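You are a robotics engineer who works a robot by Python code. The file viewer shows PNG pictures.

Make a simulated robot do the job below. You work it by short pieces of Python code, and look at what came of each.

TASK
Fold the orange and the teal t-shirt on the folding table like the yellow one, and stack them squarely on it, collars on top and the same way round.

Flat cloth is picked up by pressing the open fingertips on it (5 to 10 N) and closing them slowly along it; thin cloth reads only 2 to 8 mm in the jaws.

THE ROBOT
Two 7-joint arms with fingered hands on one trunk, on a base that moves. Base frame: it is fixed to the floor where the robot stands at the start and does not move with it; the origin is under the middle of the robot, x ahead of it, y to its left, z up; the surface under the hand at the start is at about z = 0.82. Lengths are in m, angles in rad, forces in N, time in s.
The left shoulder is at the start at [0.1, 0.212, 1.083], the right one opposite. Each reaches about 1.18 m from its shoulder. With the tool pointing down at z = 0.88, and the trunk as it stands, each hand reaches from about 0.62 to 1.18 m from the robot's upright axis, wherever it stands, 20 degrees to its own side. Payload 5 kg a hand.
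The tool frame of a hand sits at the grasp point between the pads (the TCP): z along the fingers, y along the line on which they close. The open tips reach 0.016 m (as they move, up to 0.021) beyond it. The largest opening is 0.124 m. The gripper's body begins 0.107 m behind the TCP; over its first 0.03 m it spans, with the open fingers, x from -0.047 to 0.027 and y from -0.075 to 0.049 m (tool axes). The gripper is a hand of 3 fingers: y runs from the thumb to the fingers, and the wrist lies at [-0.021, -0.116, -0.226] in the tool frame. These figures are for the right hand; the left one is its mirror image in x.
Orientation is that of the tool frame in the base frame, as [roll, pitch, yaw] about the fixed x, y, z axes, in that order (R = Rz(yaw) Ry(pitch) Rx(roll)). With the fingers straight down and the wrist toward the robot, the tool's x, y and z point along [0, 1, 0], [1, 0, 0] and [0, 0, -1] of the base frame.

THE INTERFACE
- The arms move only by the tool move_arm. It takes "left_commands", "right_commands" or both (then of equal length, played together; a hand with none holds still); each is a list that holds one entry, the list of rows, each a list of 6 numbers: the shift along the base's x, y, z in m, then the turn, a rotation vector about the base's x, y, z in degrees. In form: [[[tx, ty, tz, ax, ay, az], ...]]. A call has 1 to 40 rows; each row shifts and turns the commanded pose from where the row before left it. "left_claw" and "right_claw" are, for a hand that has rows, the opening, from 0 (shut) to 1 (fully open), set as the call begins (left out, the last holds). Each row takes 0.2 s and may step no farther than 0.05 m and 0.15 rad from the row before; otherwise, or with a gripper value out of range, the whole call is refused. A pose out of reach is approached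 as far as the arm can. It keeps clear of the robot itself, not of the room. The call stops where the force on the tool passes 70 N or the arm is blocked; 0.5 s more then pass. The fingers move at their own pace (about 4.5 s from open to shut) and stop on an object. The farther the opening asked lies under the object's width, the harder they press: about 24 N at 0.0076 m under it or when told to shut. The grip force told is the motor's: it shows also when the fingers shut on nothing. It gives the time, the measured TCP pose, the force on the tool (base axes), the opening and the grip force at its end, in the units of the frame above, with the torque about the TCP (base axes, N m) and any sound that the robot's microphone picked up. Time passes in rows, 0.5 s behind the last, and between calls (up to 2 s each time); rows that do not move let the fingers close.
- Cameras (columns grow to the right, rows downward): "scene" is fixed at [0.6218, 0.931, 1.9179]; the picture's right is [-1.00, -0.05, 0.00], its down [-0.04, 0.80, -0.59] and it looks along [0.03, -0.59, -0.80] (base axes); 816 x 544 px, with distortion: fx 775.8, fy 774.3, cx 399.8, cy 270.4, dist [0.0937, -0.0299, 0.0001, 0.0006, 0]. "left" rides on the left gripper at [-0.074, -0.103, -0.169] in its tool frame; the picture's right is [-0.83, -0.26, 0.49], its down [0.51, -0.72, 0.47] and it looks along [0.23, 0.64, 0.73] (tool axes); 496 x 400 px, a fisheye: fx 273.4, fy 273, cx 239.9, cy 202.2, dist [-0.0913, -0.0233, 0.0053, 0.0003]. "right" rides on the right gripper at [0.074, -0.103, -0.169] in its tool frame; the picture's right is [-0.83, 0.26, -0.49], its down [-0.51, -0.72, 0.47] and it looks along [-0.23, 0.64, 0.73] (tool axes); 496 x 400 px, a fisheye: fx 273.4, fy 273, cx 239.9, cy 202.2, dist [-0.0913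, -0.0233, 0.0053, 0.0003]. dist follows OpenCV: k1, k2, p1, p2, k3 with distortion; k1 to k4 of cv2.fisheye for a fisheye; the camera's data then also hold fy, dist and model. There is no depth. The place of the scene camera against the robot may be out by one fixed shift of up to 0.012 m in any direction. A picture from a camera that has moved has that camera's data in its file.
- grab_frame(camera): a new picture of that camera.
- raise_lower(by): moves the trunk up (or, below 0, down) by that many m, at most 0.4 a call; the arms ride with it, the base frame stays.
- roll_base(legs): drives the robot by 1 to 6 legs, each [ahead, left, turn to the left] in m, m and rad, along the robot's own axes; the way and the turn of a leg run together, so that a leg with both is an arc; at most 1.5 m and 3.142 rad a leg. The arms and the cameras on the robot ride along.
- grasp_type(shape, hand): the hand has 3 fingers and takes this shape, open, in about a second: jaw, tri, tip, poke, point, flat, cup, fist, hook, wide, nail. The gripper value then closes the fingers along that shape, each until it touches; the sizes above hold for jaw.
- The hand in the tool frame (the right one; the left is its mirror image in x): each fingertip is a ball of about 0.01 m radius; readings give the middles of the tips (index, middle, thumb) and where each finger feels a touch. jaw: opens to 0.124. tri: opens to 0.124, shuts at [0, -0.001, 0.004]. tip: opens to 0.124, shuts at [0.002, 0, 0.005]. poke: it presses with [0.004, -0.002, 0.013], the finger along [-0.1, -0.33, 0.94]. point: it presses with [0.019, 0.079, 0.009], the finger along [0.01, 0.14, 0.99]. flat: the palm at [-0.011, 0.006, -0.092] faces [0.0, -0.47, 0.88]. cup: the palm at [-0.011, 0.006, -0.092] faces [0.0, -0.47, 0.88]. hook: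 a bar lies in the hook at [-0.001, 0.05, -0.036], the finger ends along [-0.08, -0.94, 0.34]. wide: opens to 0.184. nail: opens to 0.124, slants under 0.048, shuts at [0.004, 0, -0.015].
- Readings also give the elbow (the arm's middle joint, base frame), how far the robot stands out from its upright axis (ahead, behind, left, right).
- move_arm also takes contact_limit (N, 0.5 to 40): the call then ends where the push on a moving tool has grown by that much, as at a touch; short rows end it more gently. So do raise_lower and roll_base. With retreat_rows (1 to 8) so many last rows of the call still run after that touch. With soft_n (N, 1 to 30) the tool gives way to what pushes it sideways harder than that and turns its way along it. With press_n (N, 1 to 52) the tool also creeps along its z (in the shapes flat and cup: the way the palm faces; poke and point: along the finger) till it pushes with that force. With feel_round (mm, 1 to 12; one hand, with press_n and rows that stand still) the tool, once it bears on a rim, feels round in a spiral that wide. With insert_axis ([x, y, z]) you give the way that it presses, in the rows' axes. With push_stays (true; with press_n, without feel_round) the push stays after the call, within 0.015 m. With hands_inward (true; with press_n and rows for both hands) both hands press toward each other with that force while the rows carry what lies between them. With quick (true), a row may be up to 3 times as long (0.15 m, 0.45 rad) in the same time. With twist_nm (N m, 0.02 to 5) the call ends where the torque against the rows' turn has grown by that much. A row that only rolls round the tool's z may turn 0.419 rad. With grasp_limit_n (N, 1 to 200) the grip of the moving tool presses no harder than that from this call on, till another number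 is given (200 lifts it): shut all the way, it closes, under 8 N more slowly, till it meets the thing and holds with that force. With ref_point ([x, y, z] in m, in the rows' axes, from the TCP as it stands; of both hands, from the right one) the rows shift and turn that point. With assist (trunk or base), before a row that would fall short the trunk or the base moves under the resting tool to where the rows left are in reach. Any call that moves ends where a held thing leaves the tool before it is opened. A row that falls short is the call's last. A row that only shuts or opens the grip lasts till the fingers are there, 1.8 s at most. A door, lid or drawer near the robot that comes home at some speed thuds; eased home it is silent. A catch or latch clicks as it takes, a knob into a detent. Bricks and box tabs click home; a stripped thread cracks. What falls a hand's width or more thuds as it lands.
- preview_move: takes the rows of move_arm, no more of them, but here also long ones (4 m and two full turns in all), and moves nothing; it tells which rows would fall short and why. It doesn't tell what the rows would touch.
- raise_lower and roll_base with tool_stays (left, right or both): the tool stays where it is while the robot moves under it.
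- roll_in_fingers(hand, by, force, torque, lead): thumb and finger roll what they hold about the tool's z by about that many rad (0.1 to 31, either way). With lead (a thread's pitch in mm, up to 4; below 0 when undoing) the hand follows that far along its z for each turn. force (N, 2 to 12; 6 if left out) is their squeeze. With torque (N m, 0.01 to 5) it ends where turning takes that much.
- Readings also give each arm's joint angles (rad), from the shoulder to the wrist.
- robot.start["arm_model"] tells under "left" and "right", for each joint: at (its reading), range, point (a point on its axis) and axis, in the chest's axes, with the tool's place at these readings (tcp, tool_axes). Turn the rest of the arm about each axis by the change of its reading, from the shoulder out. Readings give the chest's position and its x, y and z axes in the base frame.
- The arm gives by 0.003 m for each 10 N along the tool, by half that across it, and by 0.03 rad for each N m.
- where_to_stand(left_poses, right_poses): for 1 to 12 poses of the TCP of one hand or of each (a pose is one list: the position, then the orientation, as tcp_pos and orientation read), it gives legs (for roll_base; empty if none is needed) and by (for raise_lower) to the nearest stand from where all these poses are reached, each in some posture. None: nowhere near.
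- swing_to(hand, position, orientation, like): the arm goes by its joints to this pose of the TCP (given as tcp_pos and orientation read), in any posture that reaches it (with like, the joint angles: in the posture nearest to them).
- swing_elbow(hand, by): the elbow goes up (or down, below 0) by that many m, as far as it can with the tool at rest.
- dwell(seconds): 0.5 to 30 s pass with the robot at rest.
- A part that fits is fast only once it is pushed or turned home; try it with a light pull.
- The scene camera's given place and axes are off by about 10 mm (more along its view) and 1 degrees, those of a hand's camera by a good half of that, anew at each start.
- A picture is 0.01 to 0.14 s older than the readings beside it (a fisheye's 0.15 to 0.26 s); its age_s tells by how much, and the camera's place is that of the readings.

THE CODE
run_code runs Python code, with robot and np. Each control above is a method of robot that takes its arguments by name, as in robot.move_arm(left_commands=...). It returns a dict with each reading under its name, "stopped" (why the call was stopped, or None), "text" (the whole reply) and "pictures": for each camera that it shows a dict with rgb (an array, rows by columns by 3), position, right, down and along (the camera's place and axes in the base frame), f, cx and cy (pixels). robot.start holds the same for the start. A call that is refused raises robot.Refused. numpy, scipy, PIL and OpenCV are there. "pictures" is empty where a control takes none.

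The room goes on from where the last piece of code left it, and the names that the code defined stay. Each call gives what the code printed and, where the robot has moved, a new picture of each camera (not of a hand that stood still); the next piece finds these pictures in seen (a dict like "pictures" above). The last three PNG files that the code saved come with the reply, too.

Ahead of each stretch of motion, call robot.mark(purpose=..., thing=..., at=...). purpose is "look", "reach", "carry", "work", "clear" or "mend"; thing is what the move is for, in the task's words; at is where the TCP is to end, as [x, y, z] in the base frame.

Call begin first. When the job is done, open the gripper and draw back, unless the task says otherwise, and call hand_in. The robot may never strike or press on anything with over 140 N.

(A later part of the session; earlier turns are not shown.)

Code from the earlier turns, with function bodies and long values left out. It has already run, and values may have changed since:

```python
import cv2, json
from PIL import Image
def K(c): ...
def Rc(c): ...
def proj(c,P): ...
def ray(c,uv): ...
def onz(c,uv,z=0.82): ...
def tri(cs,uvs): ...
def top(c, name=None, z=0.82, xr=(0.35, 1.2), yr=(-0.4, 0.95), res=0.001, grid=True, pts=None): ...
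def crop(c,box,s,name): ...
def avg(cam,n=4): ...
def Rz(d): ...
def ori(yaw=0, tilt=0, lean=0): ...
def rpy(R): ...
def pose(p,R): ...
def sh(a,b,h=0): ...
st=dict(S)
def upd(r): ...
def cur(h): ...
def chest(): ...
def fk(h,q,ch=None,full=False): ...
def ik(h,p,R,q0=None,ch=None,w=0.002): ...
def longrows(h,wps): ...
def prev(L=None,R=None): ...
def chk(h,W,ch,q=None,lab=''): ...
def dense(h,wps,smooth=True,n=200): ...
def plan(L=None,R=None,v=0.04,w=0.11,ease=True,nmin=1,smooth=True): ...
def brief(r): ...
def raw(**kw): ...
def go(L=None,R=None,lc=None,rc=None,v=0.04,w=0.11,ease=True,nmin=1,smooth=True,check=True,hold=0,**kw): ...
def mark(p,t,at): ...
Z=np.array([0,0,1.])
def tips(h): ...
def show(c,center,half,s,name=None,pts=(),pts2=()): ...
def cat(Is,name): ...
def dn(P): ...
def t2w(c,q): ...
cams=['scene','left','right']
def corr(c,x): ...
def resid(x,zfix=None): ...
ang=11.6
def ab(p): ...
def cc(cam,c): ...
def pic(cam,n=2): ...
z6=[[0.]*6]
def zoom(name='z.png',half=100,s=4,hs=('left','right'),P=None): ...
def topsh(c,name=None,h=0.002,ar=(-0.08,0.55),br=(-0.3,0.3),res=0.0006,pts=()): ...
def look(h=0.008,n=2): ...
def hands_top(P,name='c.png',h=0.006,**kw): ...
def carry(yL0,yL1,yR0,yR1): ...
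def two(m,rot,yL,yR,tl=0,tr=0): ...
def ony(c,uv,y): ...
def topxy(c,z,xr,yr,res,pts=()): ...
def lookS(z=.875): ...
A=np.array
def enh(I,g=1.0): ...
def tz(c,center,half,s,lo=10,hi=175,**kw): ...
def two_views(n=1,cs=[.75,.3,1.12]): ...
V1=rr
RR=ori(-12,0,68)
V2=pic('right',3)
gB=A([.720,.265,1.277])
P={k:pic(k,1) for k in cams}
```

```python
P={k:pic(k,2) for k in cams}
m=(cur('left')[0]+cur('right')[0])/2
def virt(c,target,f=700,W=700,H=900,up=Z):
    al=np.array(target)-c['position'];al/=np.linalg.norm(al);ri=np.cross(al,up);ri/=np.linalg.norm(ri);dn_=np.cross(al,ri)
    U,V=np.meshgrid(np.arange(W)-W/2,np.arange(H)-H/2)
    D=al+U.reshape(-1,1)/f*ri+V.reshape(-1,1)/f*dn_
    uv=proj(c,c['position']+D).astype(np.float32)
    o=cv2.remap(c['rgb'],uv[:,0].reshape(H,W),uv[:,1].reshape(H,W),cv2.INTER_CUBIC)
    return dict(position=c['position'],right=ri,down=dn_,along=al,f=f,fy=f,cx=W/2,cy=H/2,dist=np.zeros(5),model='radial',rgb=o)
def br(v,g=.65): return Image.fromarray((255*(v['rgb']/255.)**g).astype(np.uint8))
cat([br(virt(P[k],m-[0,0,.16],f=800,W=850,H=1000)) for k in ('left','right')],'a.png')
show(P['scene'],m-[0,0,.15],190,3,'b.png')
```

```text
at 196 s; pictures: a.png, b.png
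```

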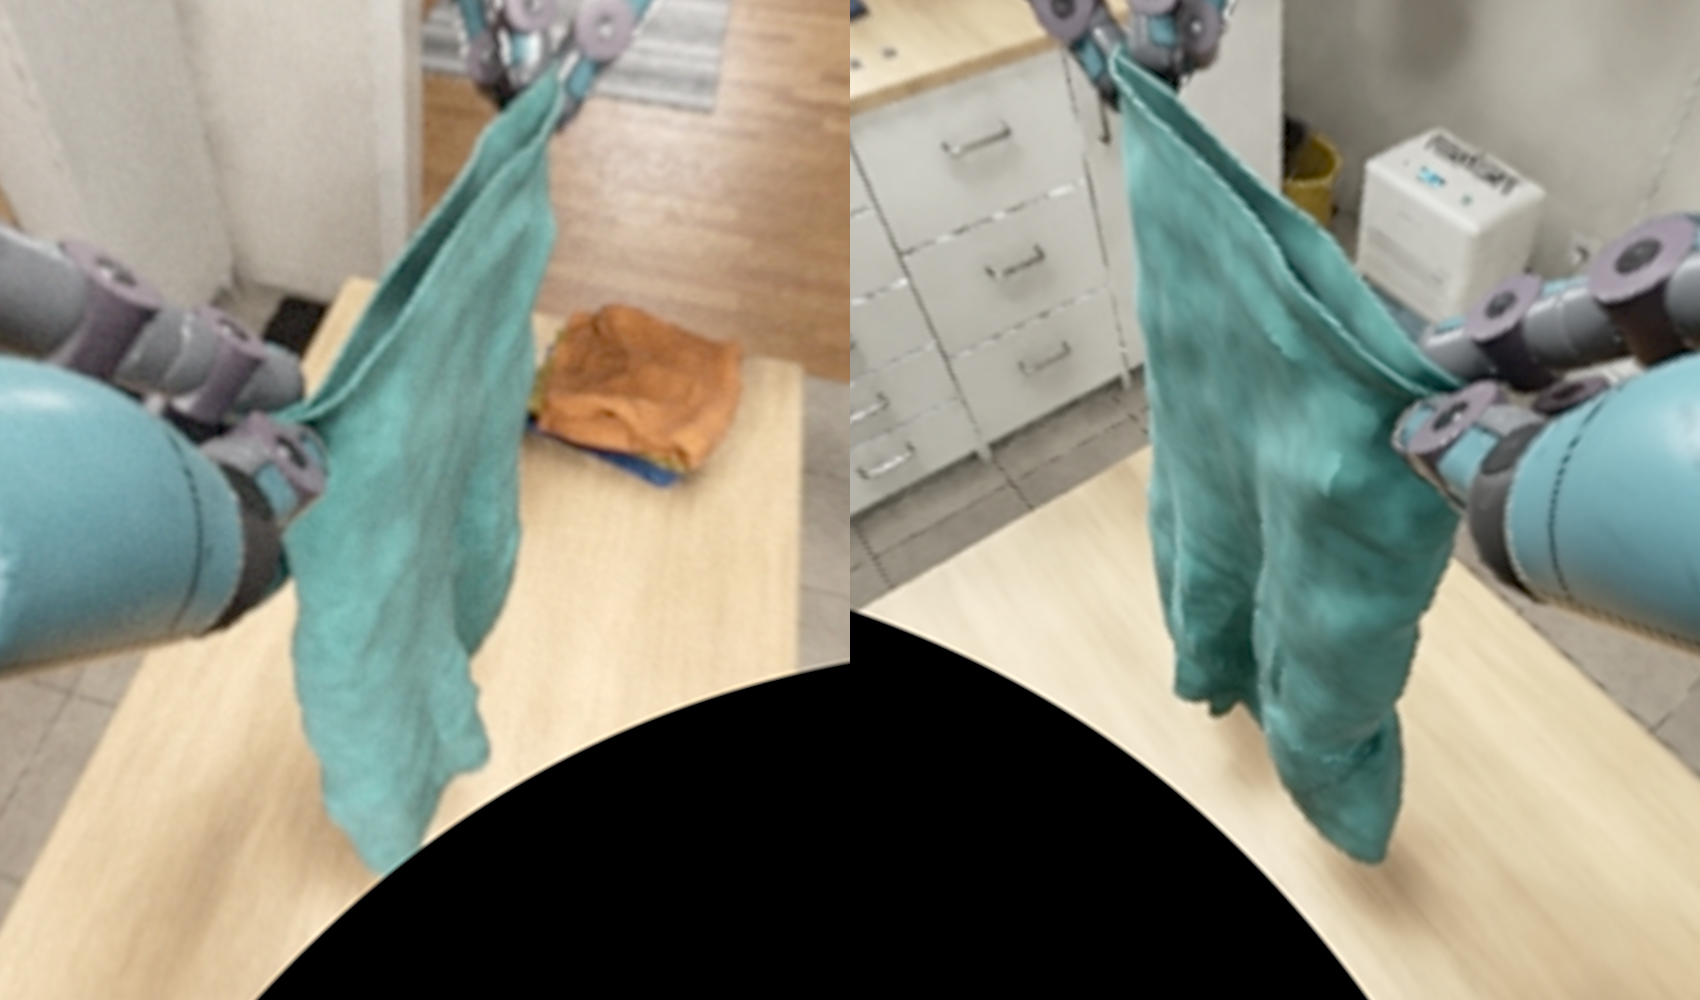

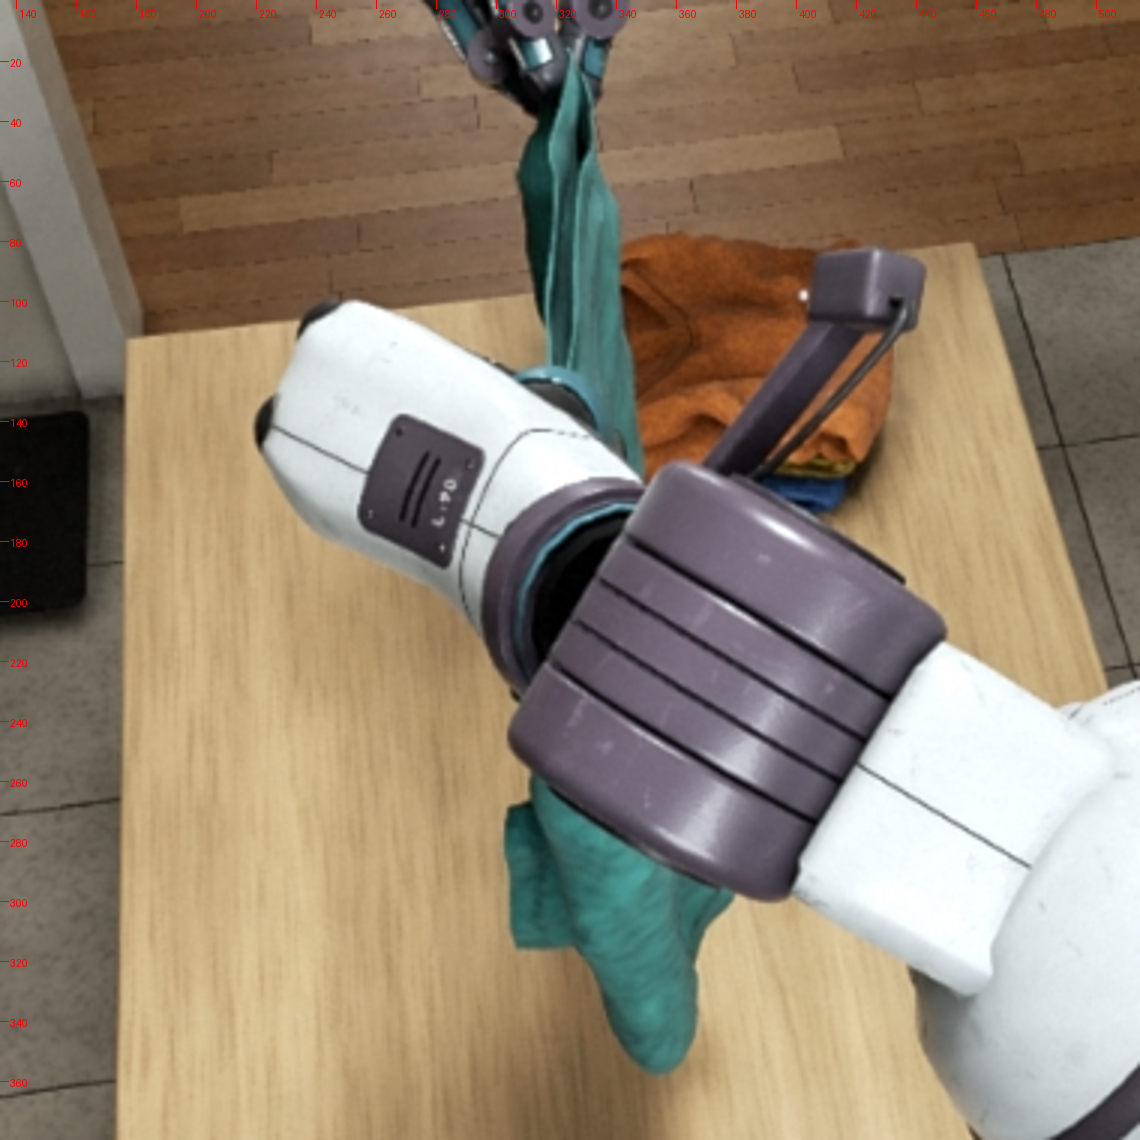

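```python
def pair(a,b,h,sep,ln=40,tl=8,yw=6):
    return (sh(a+sep/2,b,h),ori(ang-yw,tl,-ln)),(sh(a-sep/2,b,h),ori(ang+yw,tl,ln))
ac=.32
W=[pair(ac,-.18,.53,.195),pair(ac,-.285,.475,.195),pair(ac,-.25,.425,.195),pair(ac,-.13,.34,.195),pair(ac,-.02,.25,.195)]
mark('work','teal t-shirt',W[-1][0][0])
r=go(L=[w[0] for w in W],R=[w[1] for w in W],v=.03)
def lookT(h=.01,n=2,ar=(-0.05,0.7),br_=(-.34,.32)):
    P={k:pic(k,n) for k in cams}
    topsh(P['scene'],'a.png',h=h,pts=[cur('left')[0],cur('right')[0]],ar=ar,br=br_,res=.00065)
    cat([Image.fromarray(P[k]['rgb']).resize((992,800),Image.BICUBIC) for k in('left','right')],'b.png');return P
P=lookT()
```

```text
left hand would fall short: row 12, 13 (row 12: joint 4 at its end (1 is at the shoulder); short by 0.008 m and 0.0 rad; another posture of the arm reaches the last pose; with assist the robot looks for a place from which the rows are in reach)
left fingertips at the last pose, as now bent (base frame): [[0.703, 0.32, 1.072], [0.702, 0.338, 1.058], [0.688, 0.33, 1.063]]
right fingertips at the last pose, as now bent (base frame): [[0.737, 0.15, 1.077], [0.747, 0.13, 1.057], [0.731, 0.135, 1.067]]
Traceback (most recent call last):
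  File "code62", line 7, in <module>
    r=go(L=[w[0] for w in W],R=[w[1] for w in W],v=.03)
  File "code8", line 45, in go
    if 'fall short' in t: print(t);raise RuntimeError('reach')
                                   ^^^^^^^^^^^^^^^^^^^^^^^^^^^
RuntimeError: reach
at 196 s; pictures: scene
```

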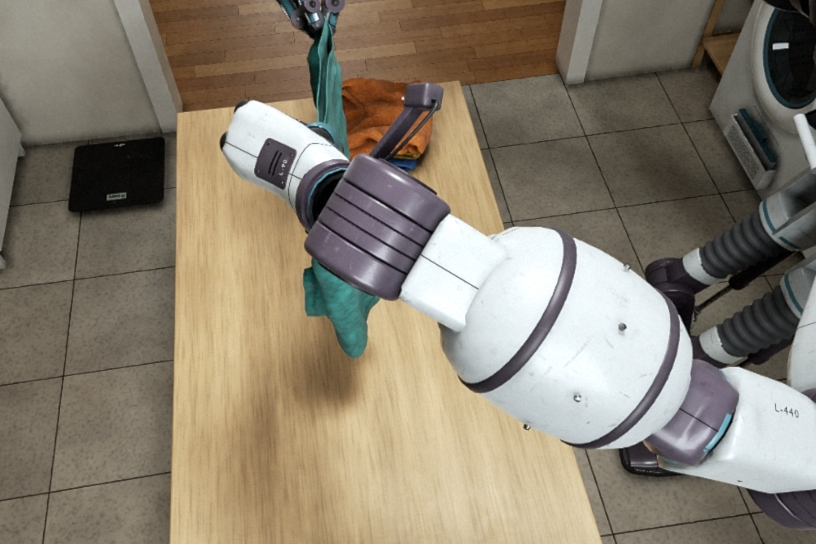

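```python
def pair(a,b,h,sep,ln=40,tl=8,yw=6,ywl=None):
    return (sh(a+sep/2,b,h),ori(ang-(yw if ywl is None else ywl),tl,-ln)),(sh(a-sep/2,b,h),ori(ang+yw,tl,ln))
W=[pair(ac,-.18,.53,.195,ywl=22),pair(ac,-.28,.475,.195,tl=3,ywl=26),pair(ac,-.245,.425,.195,tl=3,ywl=24),pair(ac,-.13,.34,.195,ywl=18),pair(ac,-.02,.25,.195,ywl=12)]
mark('work','teal t-shirt',W[-1][0][0])
r=go(L=[w[0] for w in W],R=[w[1] for w in W],v=.03)
def lookT(h=.01,n=2,ar=(-0.05,0.7),br_=(-.34,.32)):
    P={k:pic(k,n) for k in cams}
    topsh(P['scene'],'a.png',h=h,pts=[cur('left')[0],cur('right')[0]],ar=ar,br=br_,res=.00065)
    cat([Image.fromarray(P[k]['rgb']).resize((992,800),Image.BICUBIC) for k in('left','right')],'b.png');return P
P=lookT()
```

```text
rows 25
t 201.5 stopped None
  left [0.6979, 0.3287, 1.0696] F [-0.5, -1.6, -1.1] w 0.0 gf 23.8 q [1.663, 1.422, -1.374, 1.95, 1.705, -0.478, 0.585] el [0.1641, 0.68, 1.2538]
  right [0.7381, 0.1354, 1.071] F [0.7, 1.8, -0.8] w 0.0 gf 24.4 q [1.557, 0.567, -1.175, 1.829, 1.026, -0.806, 1.107] el [0.4511, -0.441, 1.1211]
   | left joints allow a turn about the tool's z of: [0.0, -2.618]
   | right joints allow a turn about the tool's z of: [2.269, -3.491]
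at 202 s; pictures: scene, right, left, a.png, b.png
```

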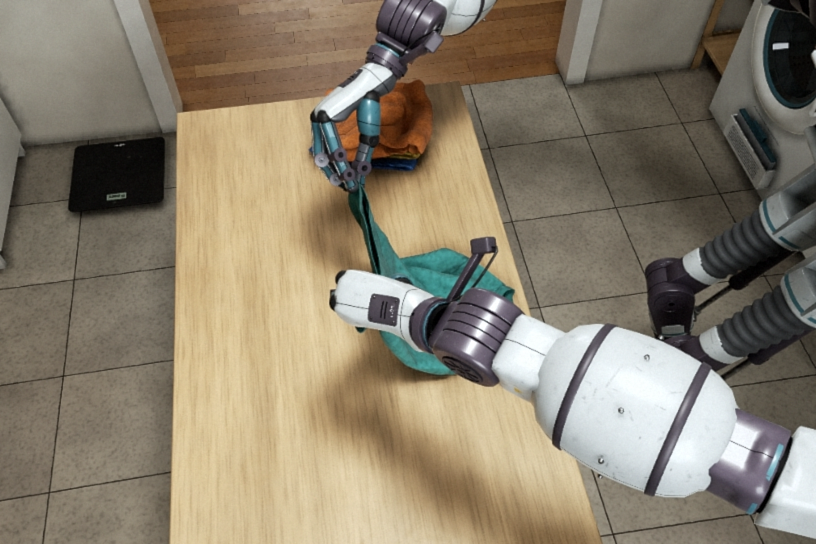

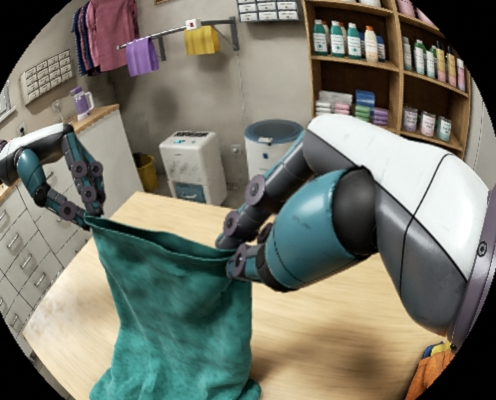

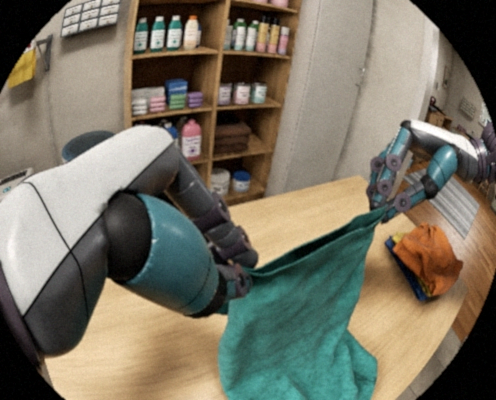

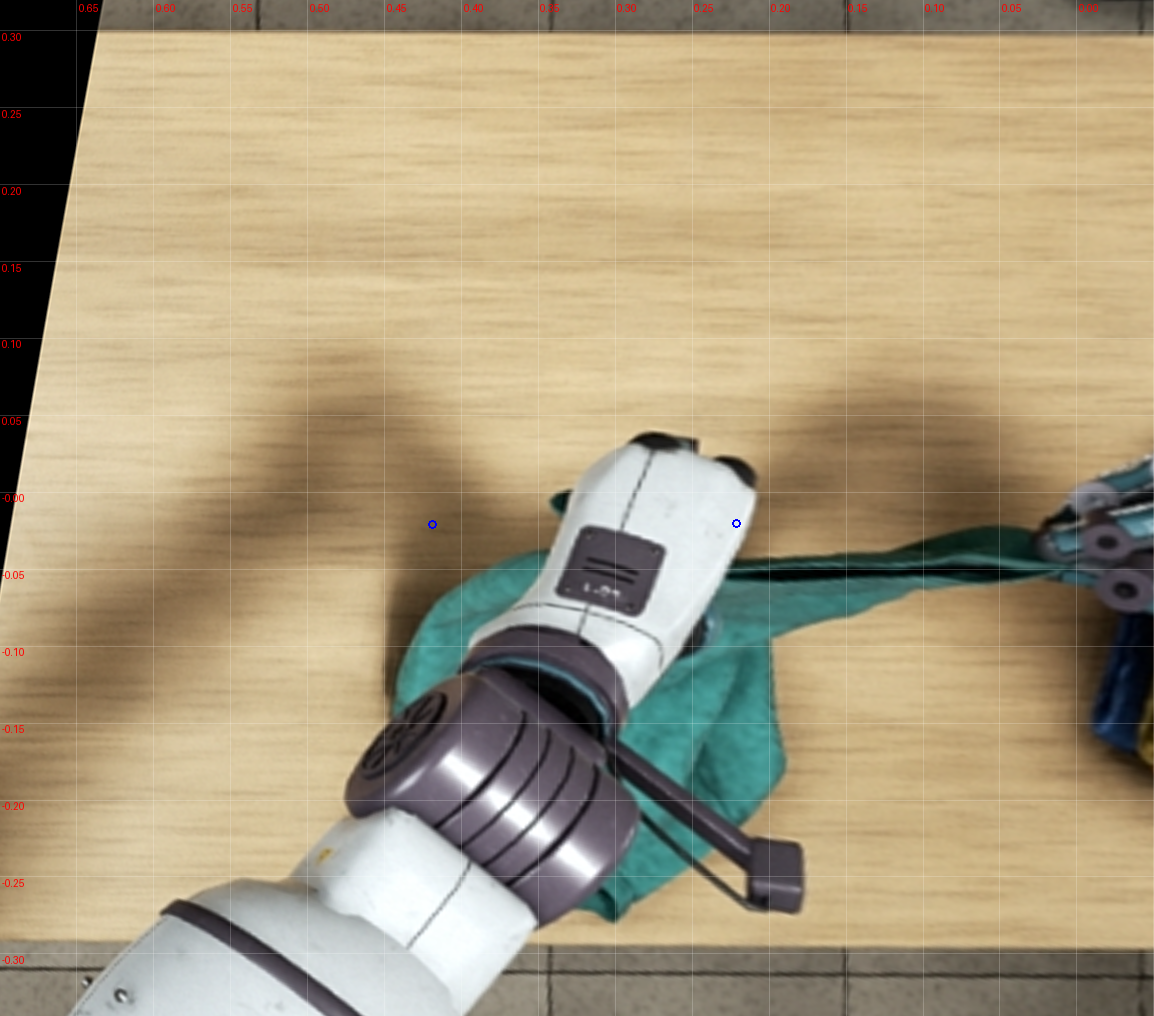

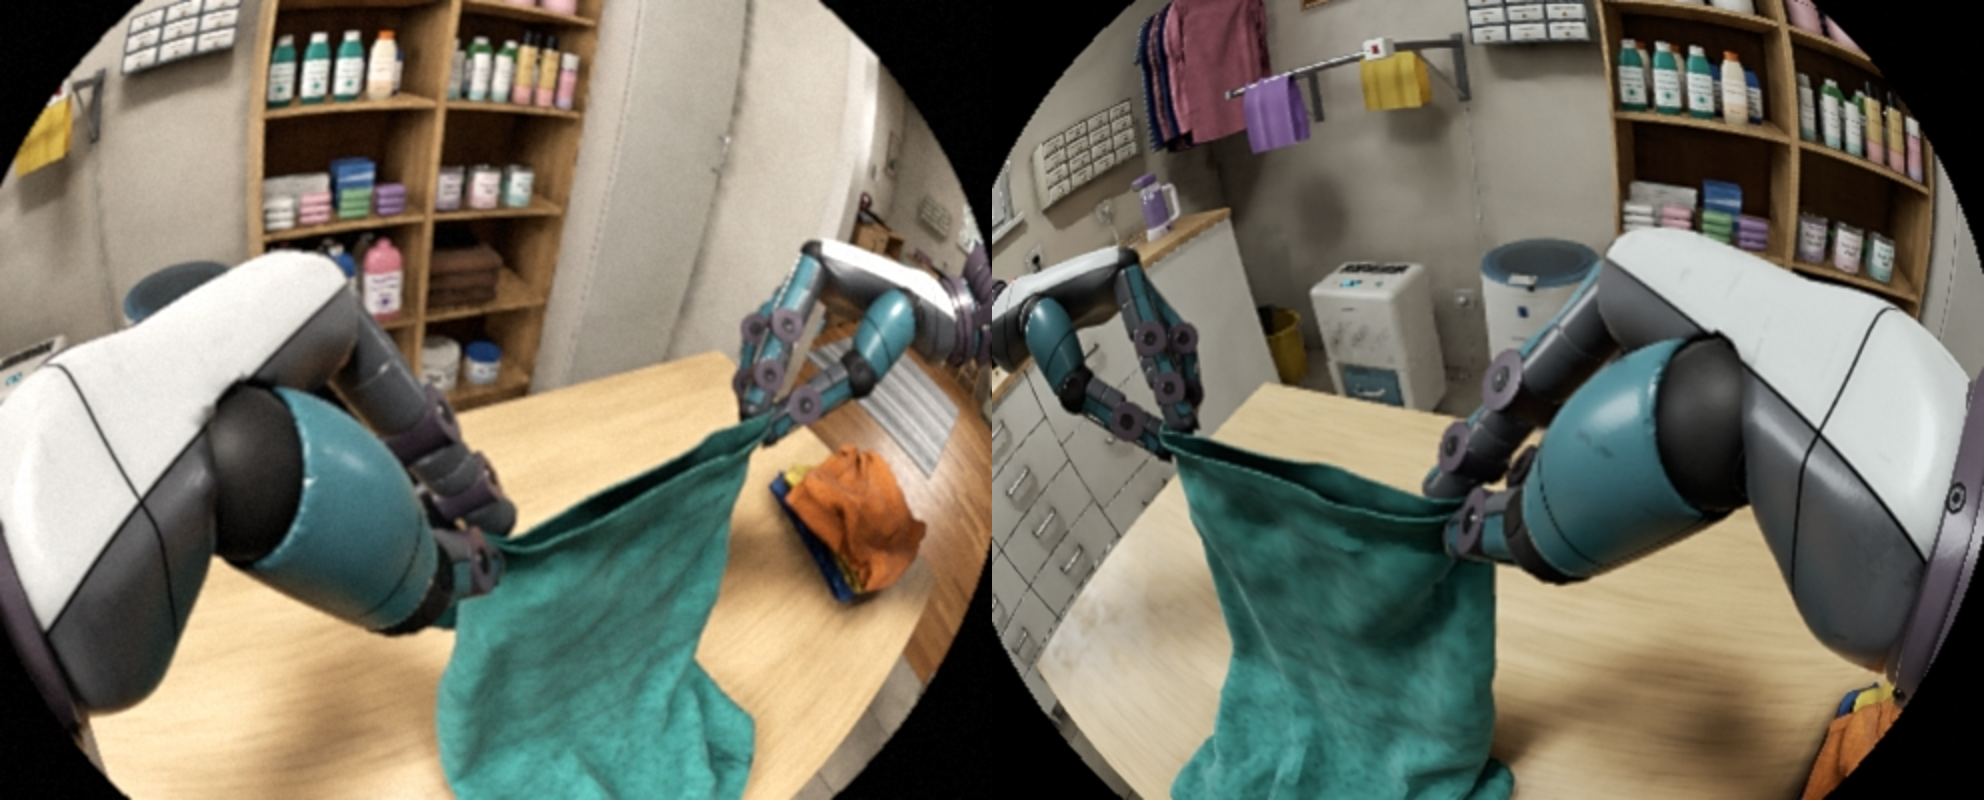

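```python
P={k:pic(k,4) for k in cams}
p,e=tri([P['scene'],P['left']],[(357,331),(224,313)]);print(p,e,ab(p),ab(cur('left')[0]))
cat([br(dict(rgb=np.array(show(P['scene'],p,70,6)))),br(dict(rgb=np.array(show(P['left'],p,70,6))))],'a.png')
cat([br(virt(P[k],sh(.32,-.12,.05),f=650,W=850,H=900)) for k in ('left','right')],'b.png')
```

```text
[0.72288783 0.32117672 0.93721857] [0.0002, 0.0002] [0.4062 0.002  0.1172] [ 0.4186 -0.021   0.2496]
at 202 s; pictures: a.png, b.png
```

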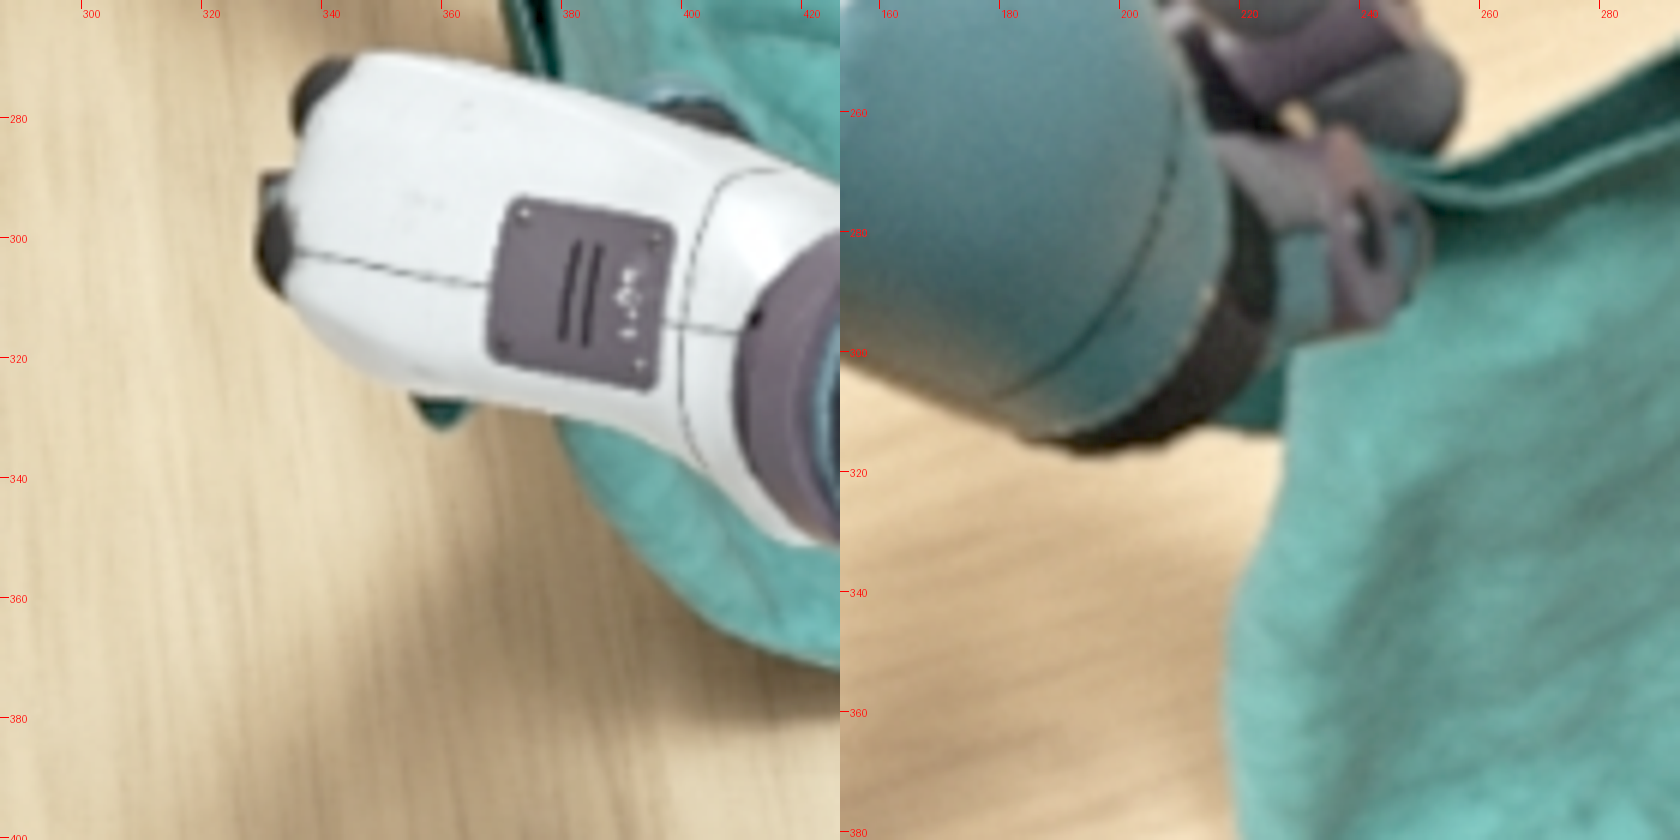

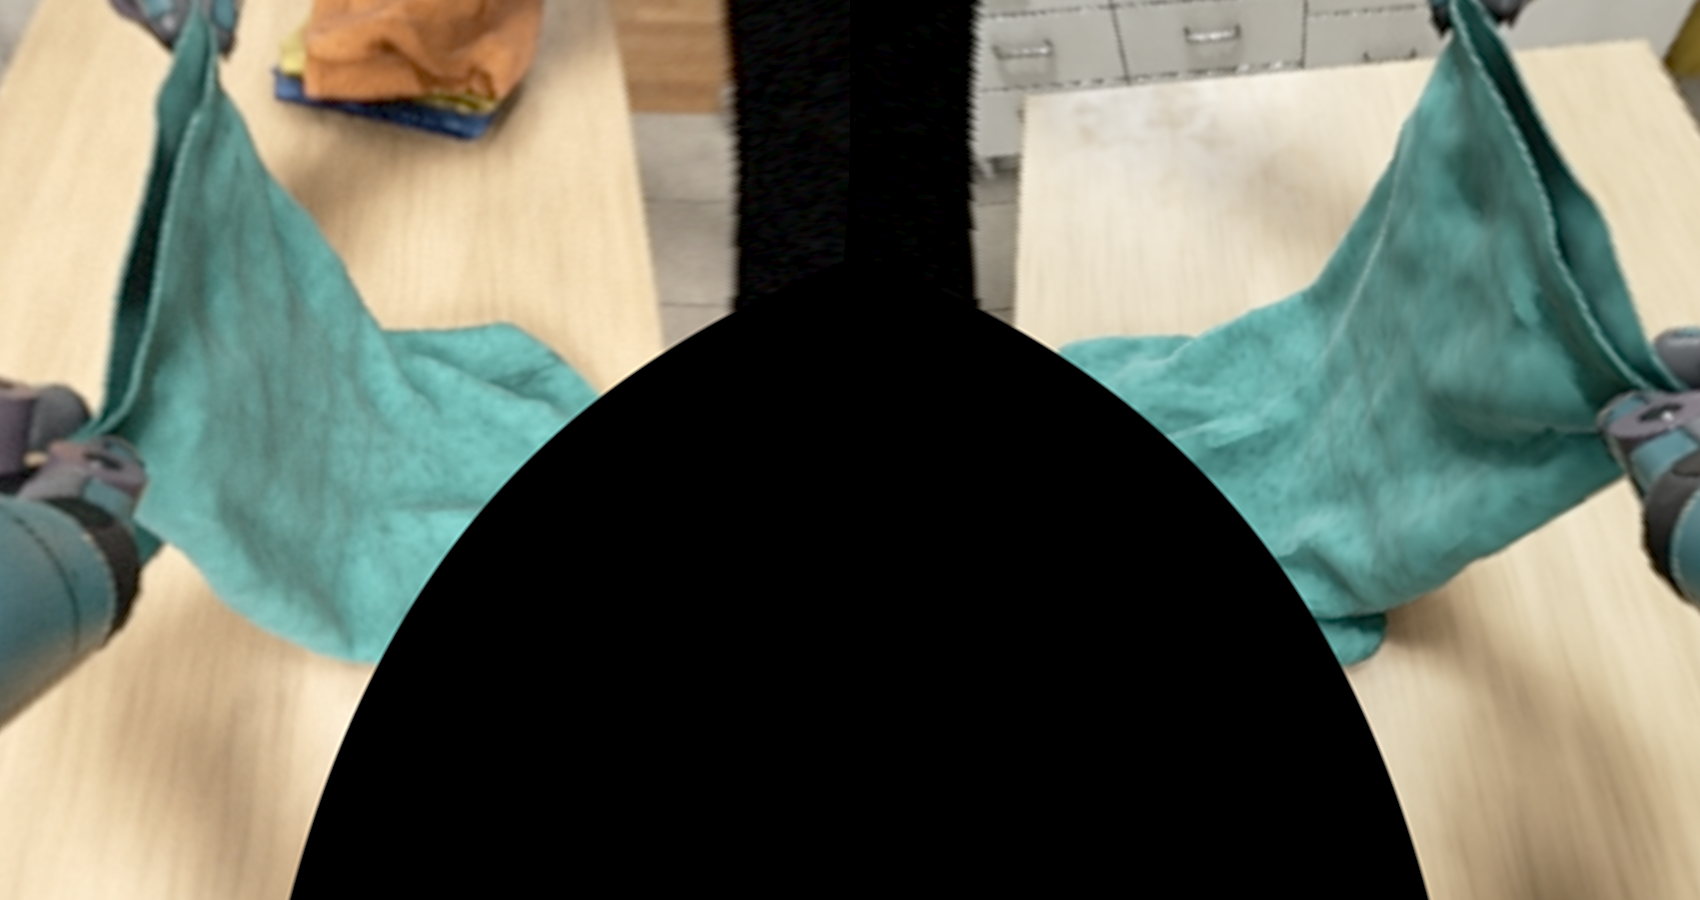

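```python
Lw=[(sh(.43,.09,.145),ori(ang-10,5,-30)),(sh(.375,.115,.095),ori(ang-8,3,-22)),(sh(.285,.135,.035),ori(ang-6,0,-15))]
Rw=[(sh(.24,.09,.16),ori(ang+6,5,32)),(sh(.185,.115,.125),ori(ang+6,3,27)),(sh(.10,.135,.085),ori(ang+6,0,22))]
mark('mend','teal t-shirt',Lw[-1][0])
r=go(L=Lw,R=Rw,v=.03)
r=go(L=[(sh(.29,.135,.04),Lw[-1][1])],lc=.3,nmin=4,ease=False)
r=go(L=[(sh(.33,.135,.09),ori(ang-8,0,-8)),(sh(.47,.14,.12),ori(ang-15,0,0))])
P=lookT()
```

```text
rows 14
t 205.7 stopped None
  left [0.8779, 0.2296, 0.8557] F [-0.3, -0.5, 0.3] w 0.0 gf 24.3 q [1.646, 0.82, -1.517, 1.473, 0.958, -0.756, 1.065] el [0.395, 0.537, 1.1671]
  right [0.9149, 0.0481, 0.9054] F [0.5, 1.2, -0.4] w 0.0 gf 23.9 q [1.609, 0.393, -1.299, 1.187, 1.222, -0.813, 0.565] el [0.489, -0.3628, 1.1249]
   | left joints allow a turn about the tool's z of: [0.349, -2.443]
   | right joints allow a turn about the tool's z of: [1.92, -1.222]
rows 4
t 207.0 stopped None
  left [0.8769, 0.2338, 0.8597] F [-0.4, 0.1, 0.0] w 0.0382 gf 0.1 q [1.649, 0.827, -1.515, 1.48, 0.96, -0.766, 1.058] el [0.3931, 0.54, 1.1691]
  right [0.9151, 0.0478, 0.9054] F [0.7, 0.7, -0.4] w 0.0 gf 24.3 q [1.609, 0.393, -1.299, 1.187, 1.222, -0.813, 0.565] el [0.489, -0.3628, 1.1249]
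   | left joints allow a turn about the tool's z of: [0.349, -2.443]
rows 8
t 209.2 stopped None
  left [0.8451, 0.4118, 0.9401] F [-0.2, -0.2, 0.1] w 0.0382 gf 0.1 q [1.775, 1.049, -1.525, 1.517, 1.155, -0.857, 0.553] el [0.3261, 0.6078, 1.2278]
  right [0.9149, 0.0477, 0.9055] F [0.7, 1.0, -0.4] w 0.0 gf 24.2 q [1.607, 0.393, -1.299, 1.187, 1.222, -0.812, 0.565] el [0.4892, -0.3632, 1.126]
   | left joints allow a turn about the tool's z of: [2.094, -2.967]
at 209 s; pictures: scene, right, left, a.png, b.png
```

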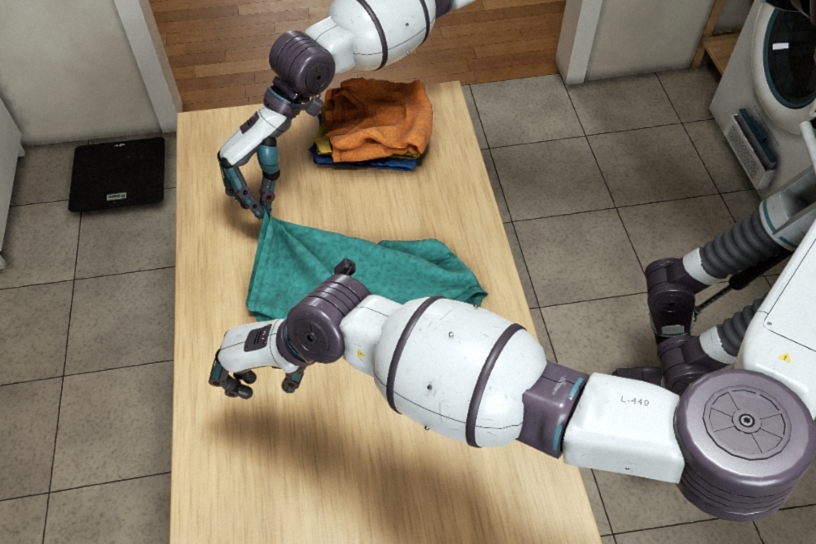

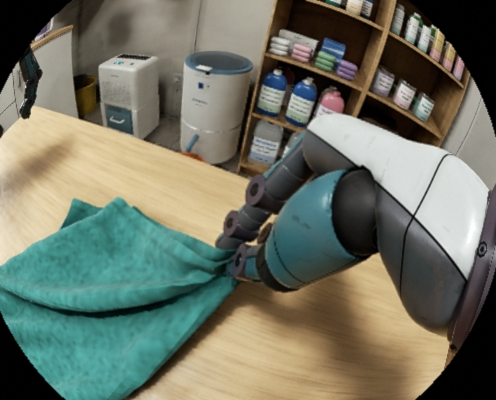

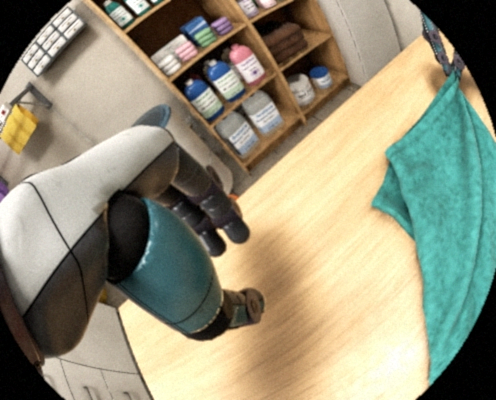

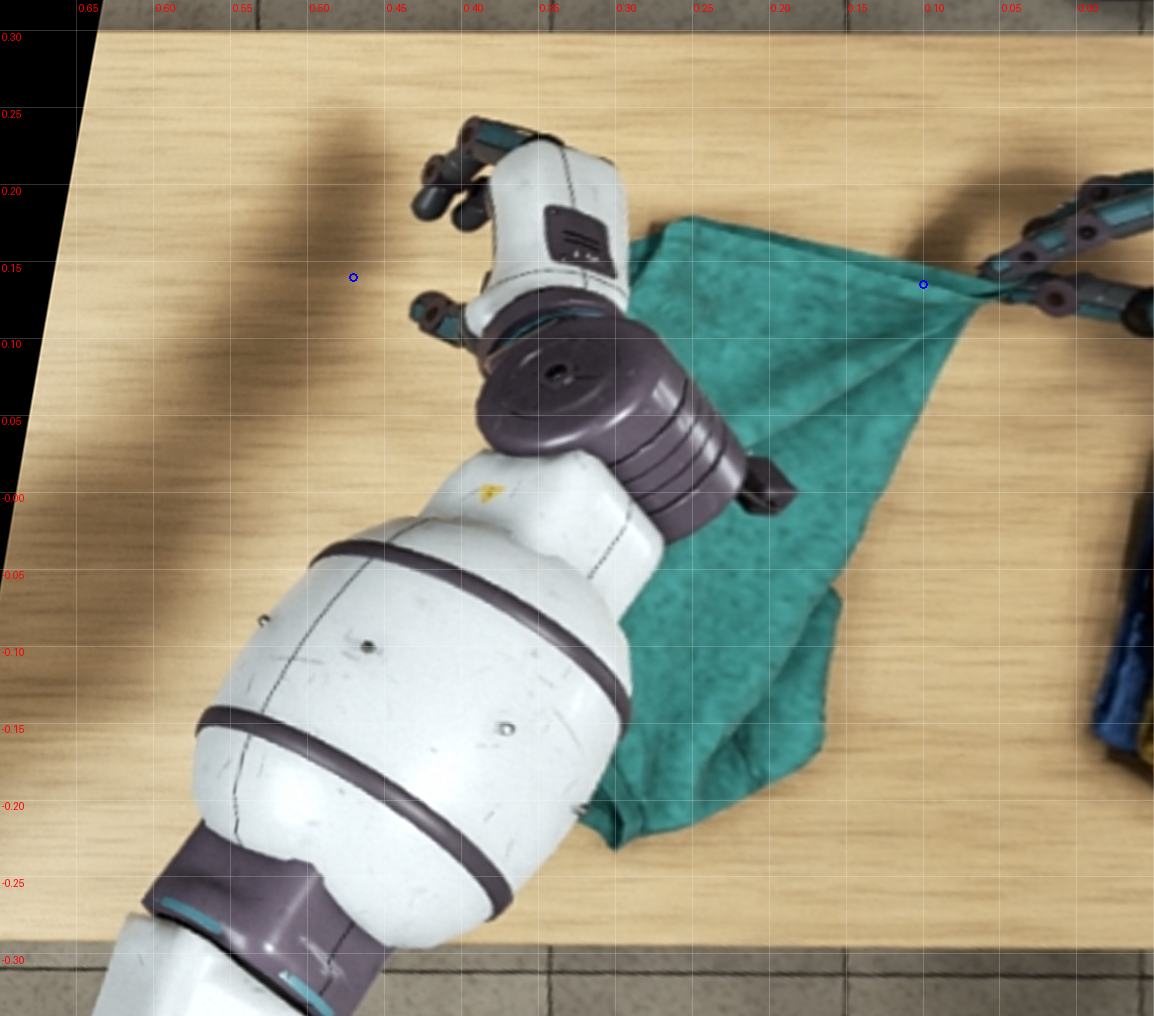

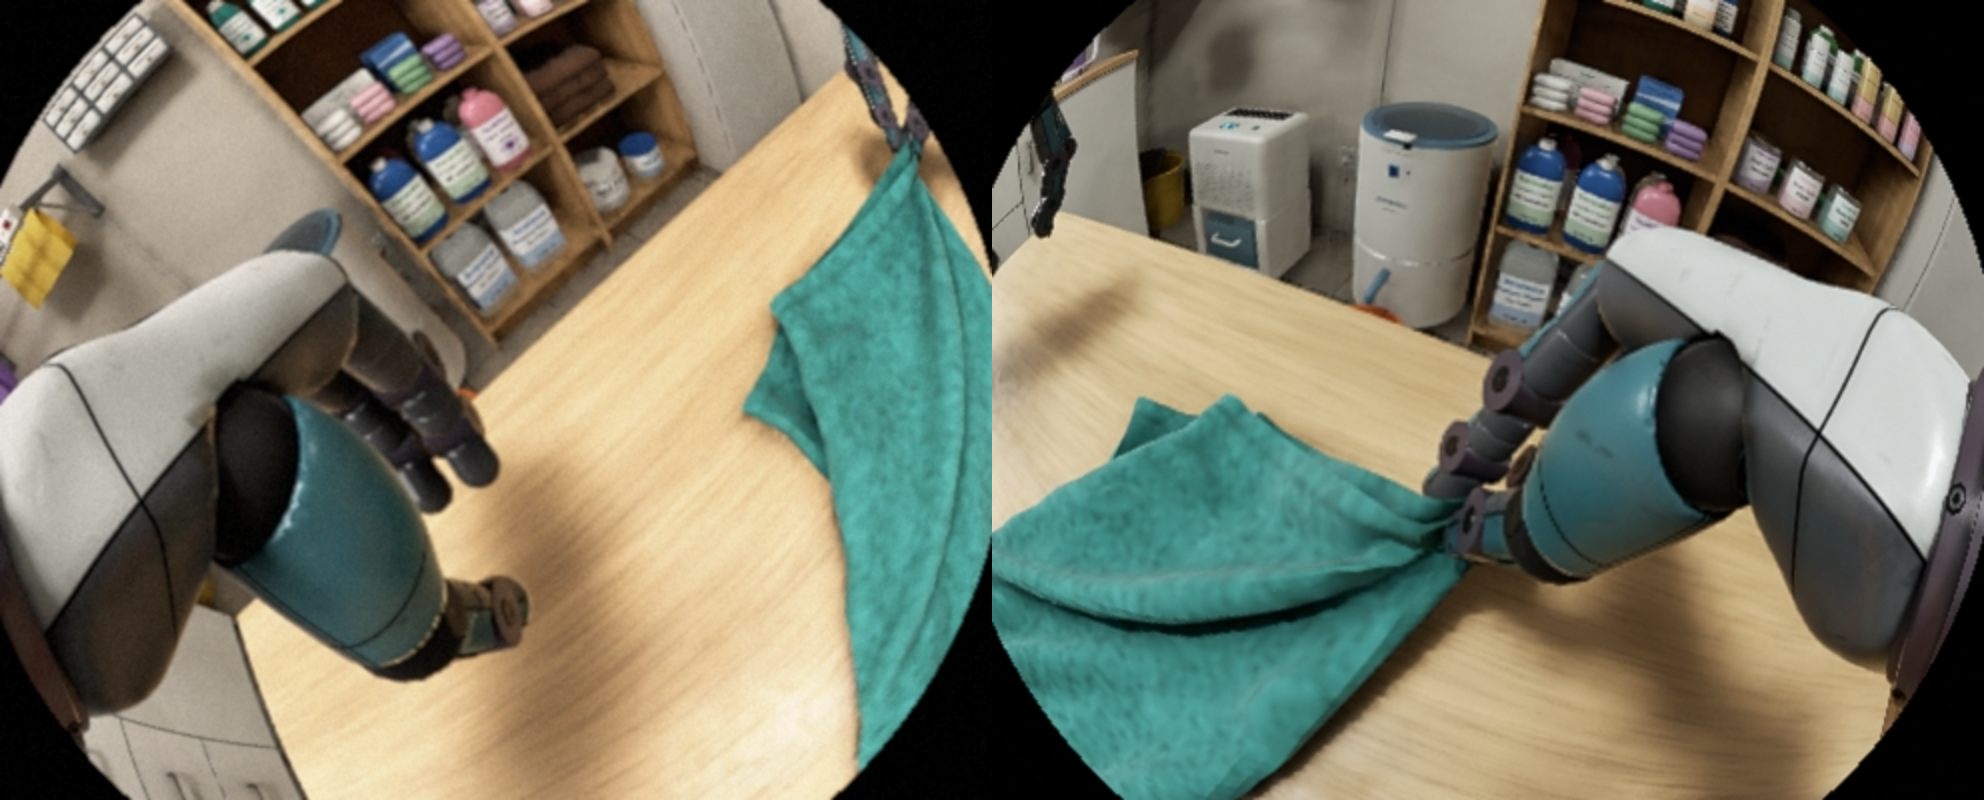

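```python
P={k:pic(k,4) for k in cams}
p,e=tri([P['left'],P['right']],[(372,206),(74,199)]);print(ab(p),e)
cat([topsh(P[k],h=.004,ar=(.2,.45),br=(0,.25),res=.0004) for k in('left','right')],'a.png')
tz(P['scene'],sh(.27,-.18,0),60,8,hi=170).save('b.png')
```

```text
[0.3335 0.1456 0.0072] [0.002, 0.002]
at 209 s; pictures: a.png, b.png
```

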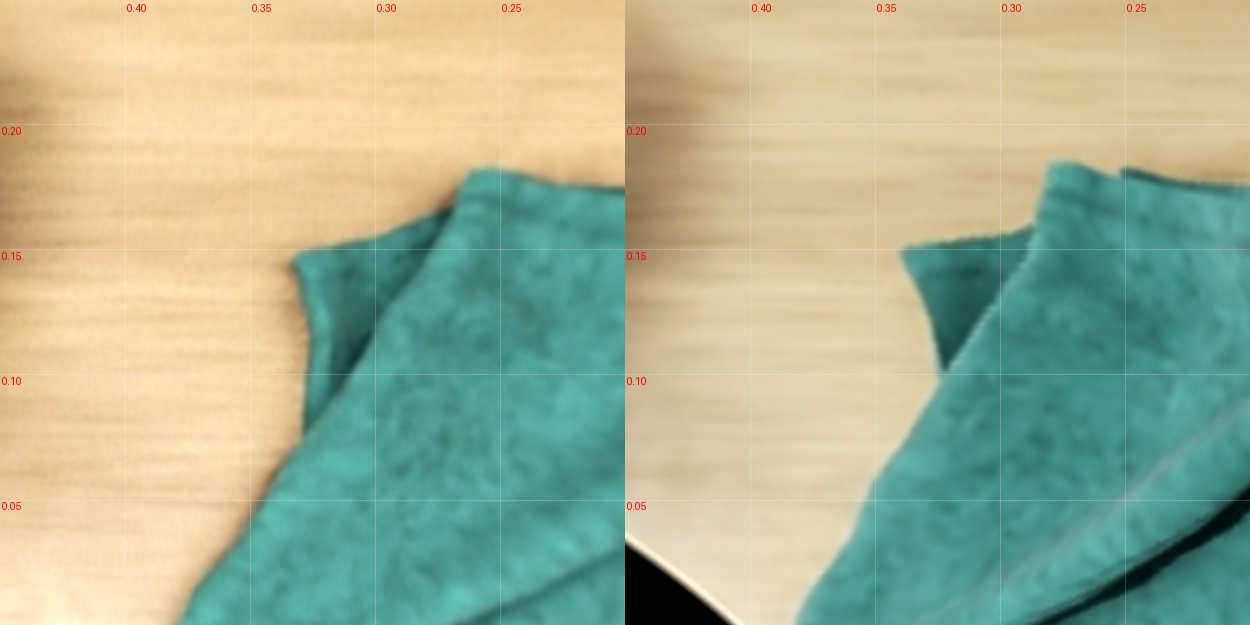

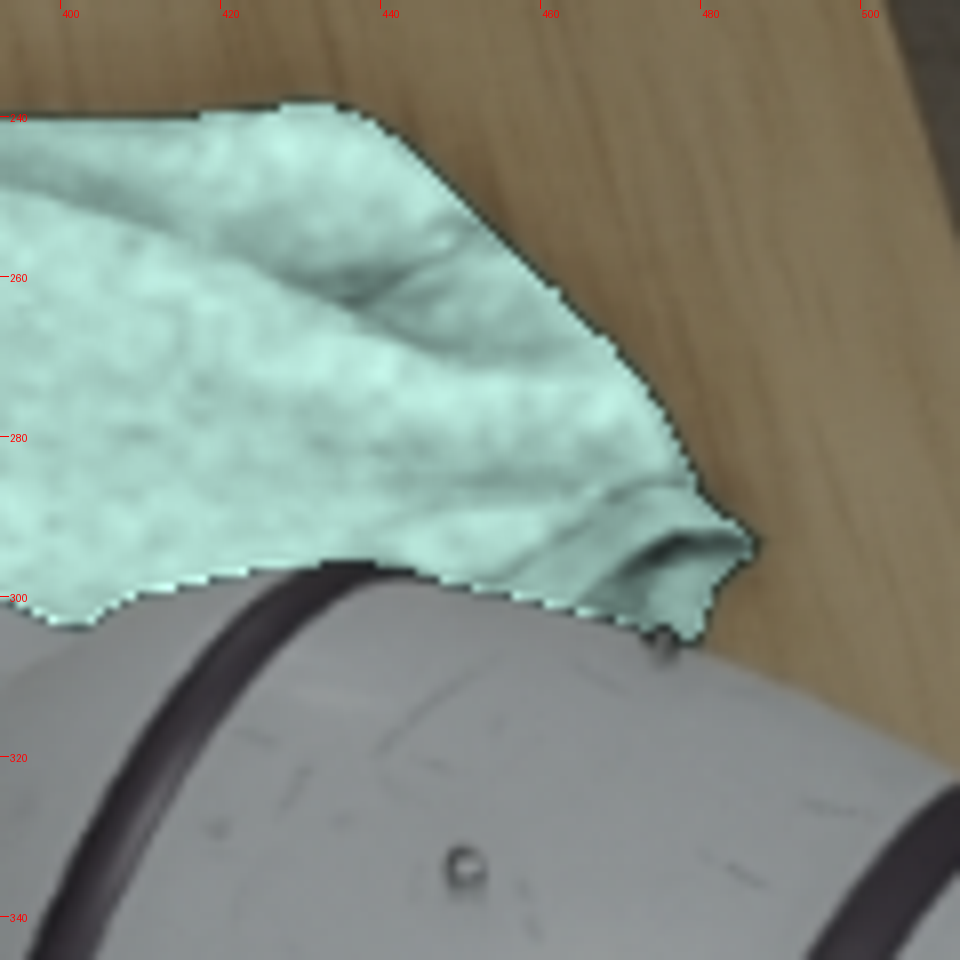

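```python
import inspect
print(cur('left'),cur('right'))
lookT()
```

```text
(array([0.8451, 0.4118, 0.9401]), array([[ 6.07581217e-02,  9.98152477e-01,  2.87765524e-04],
       [ 9.98139996e-01, -6.07559128e-02, -5.02674966e-03],
       [-4.99997917e-03,  5.92646147e-04, -9.99987324e-01]])) (array([0.9149, 0.0477, 0.9055]), array([[-0.28313634,  0.95311009, -0.10684087],
       [ 0.88327716,  0.30254184,  0.35817579],
       [ 0.37370479,  0.00704248, -0.92752096]]))
at 209 s; pictures: a.png, b.png
```

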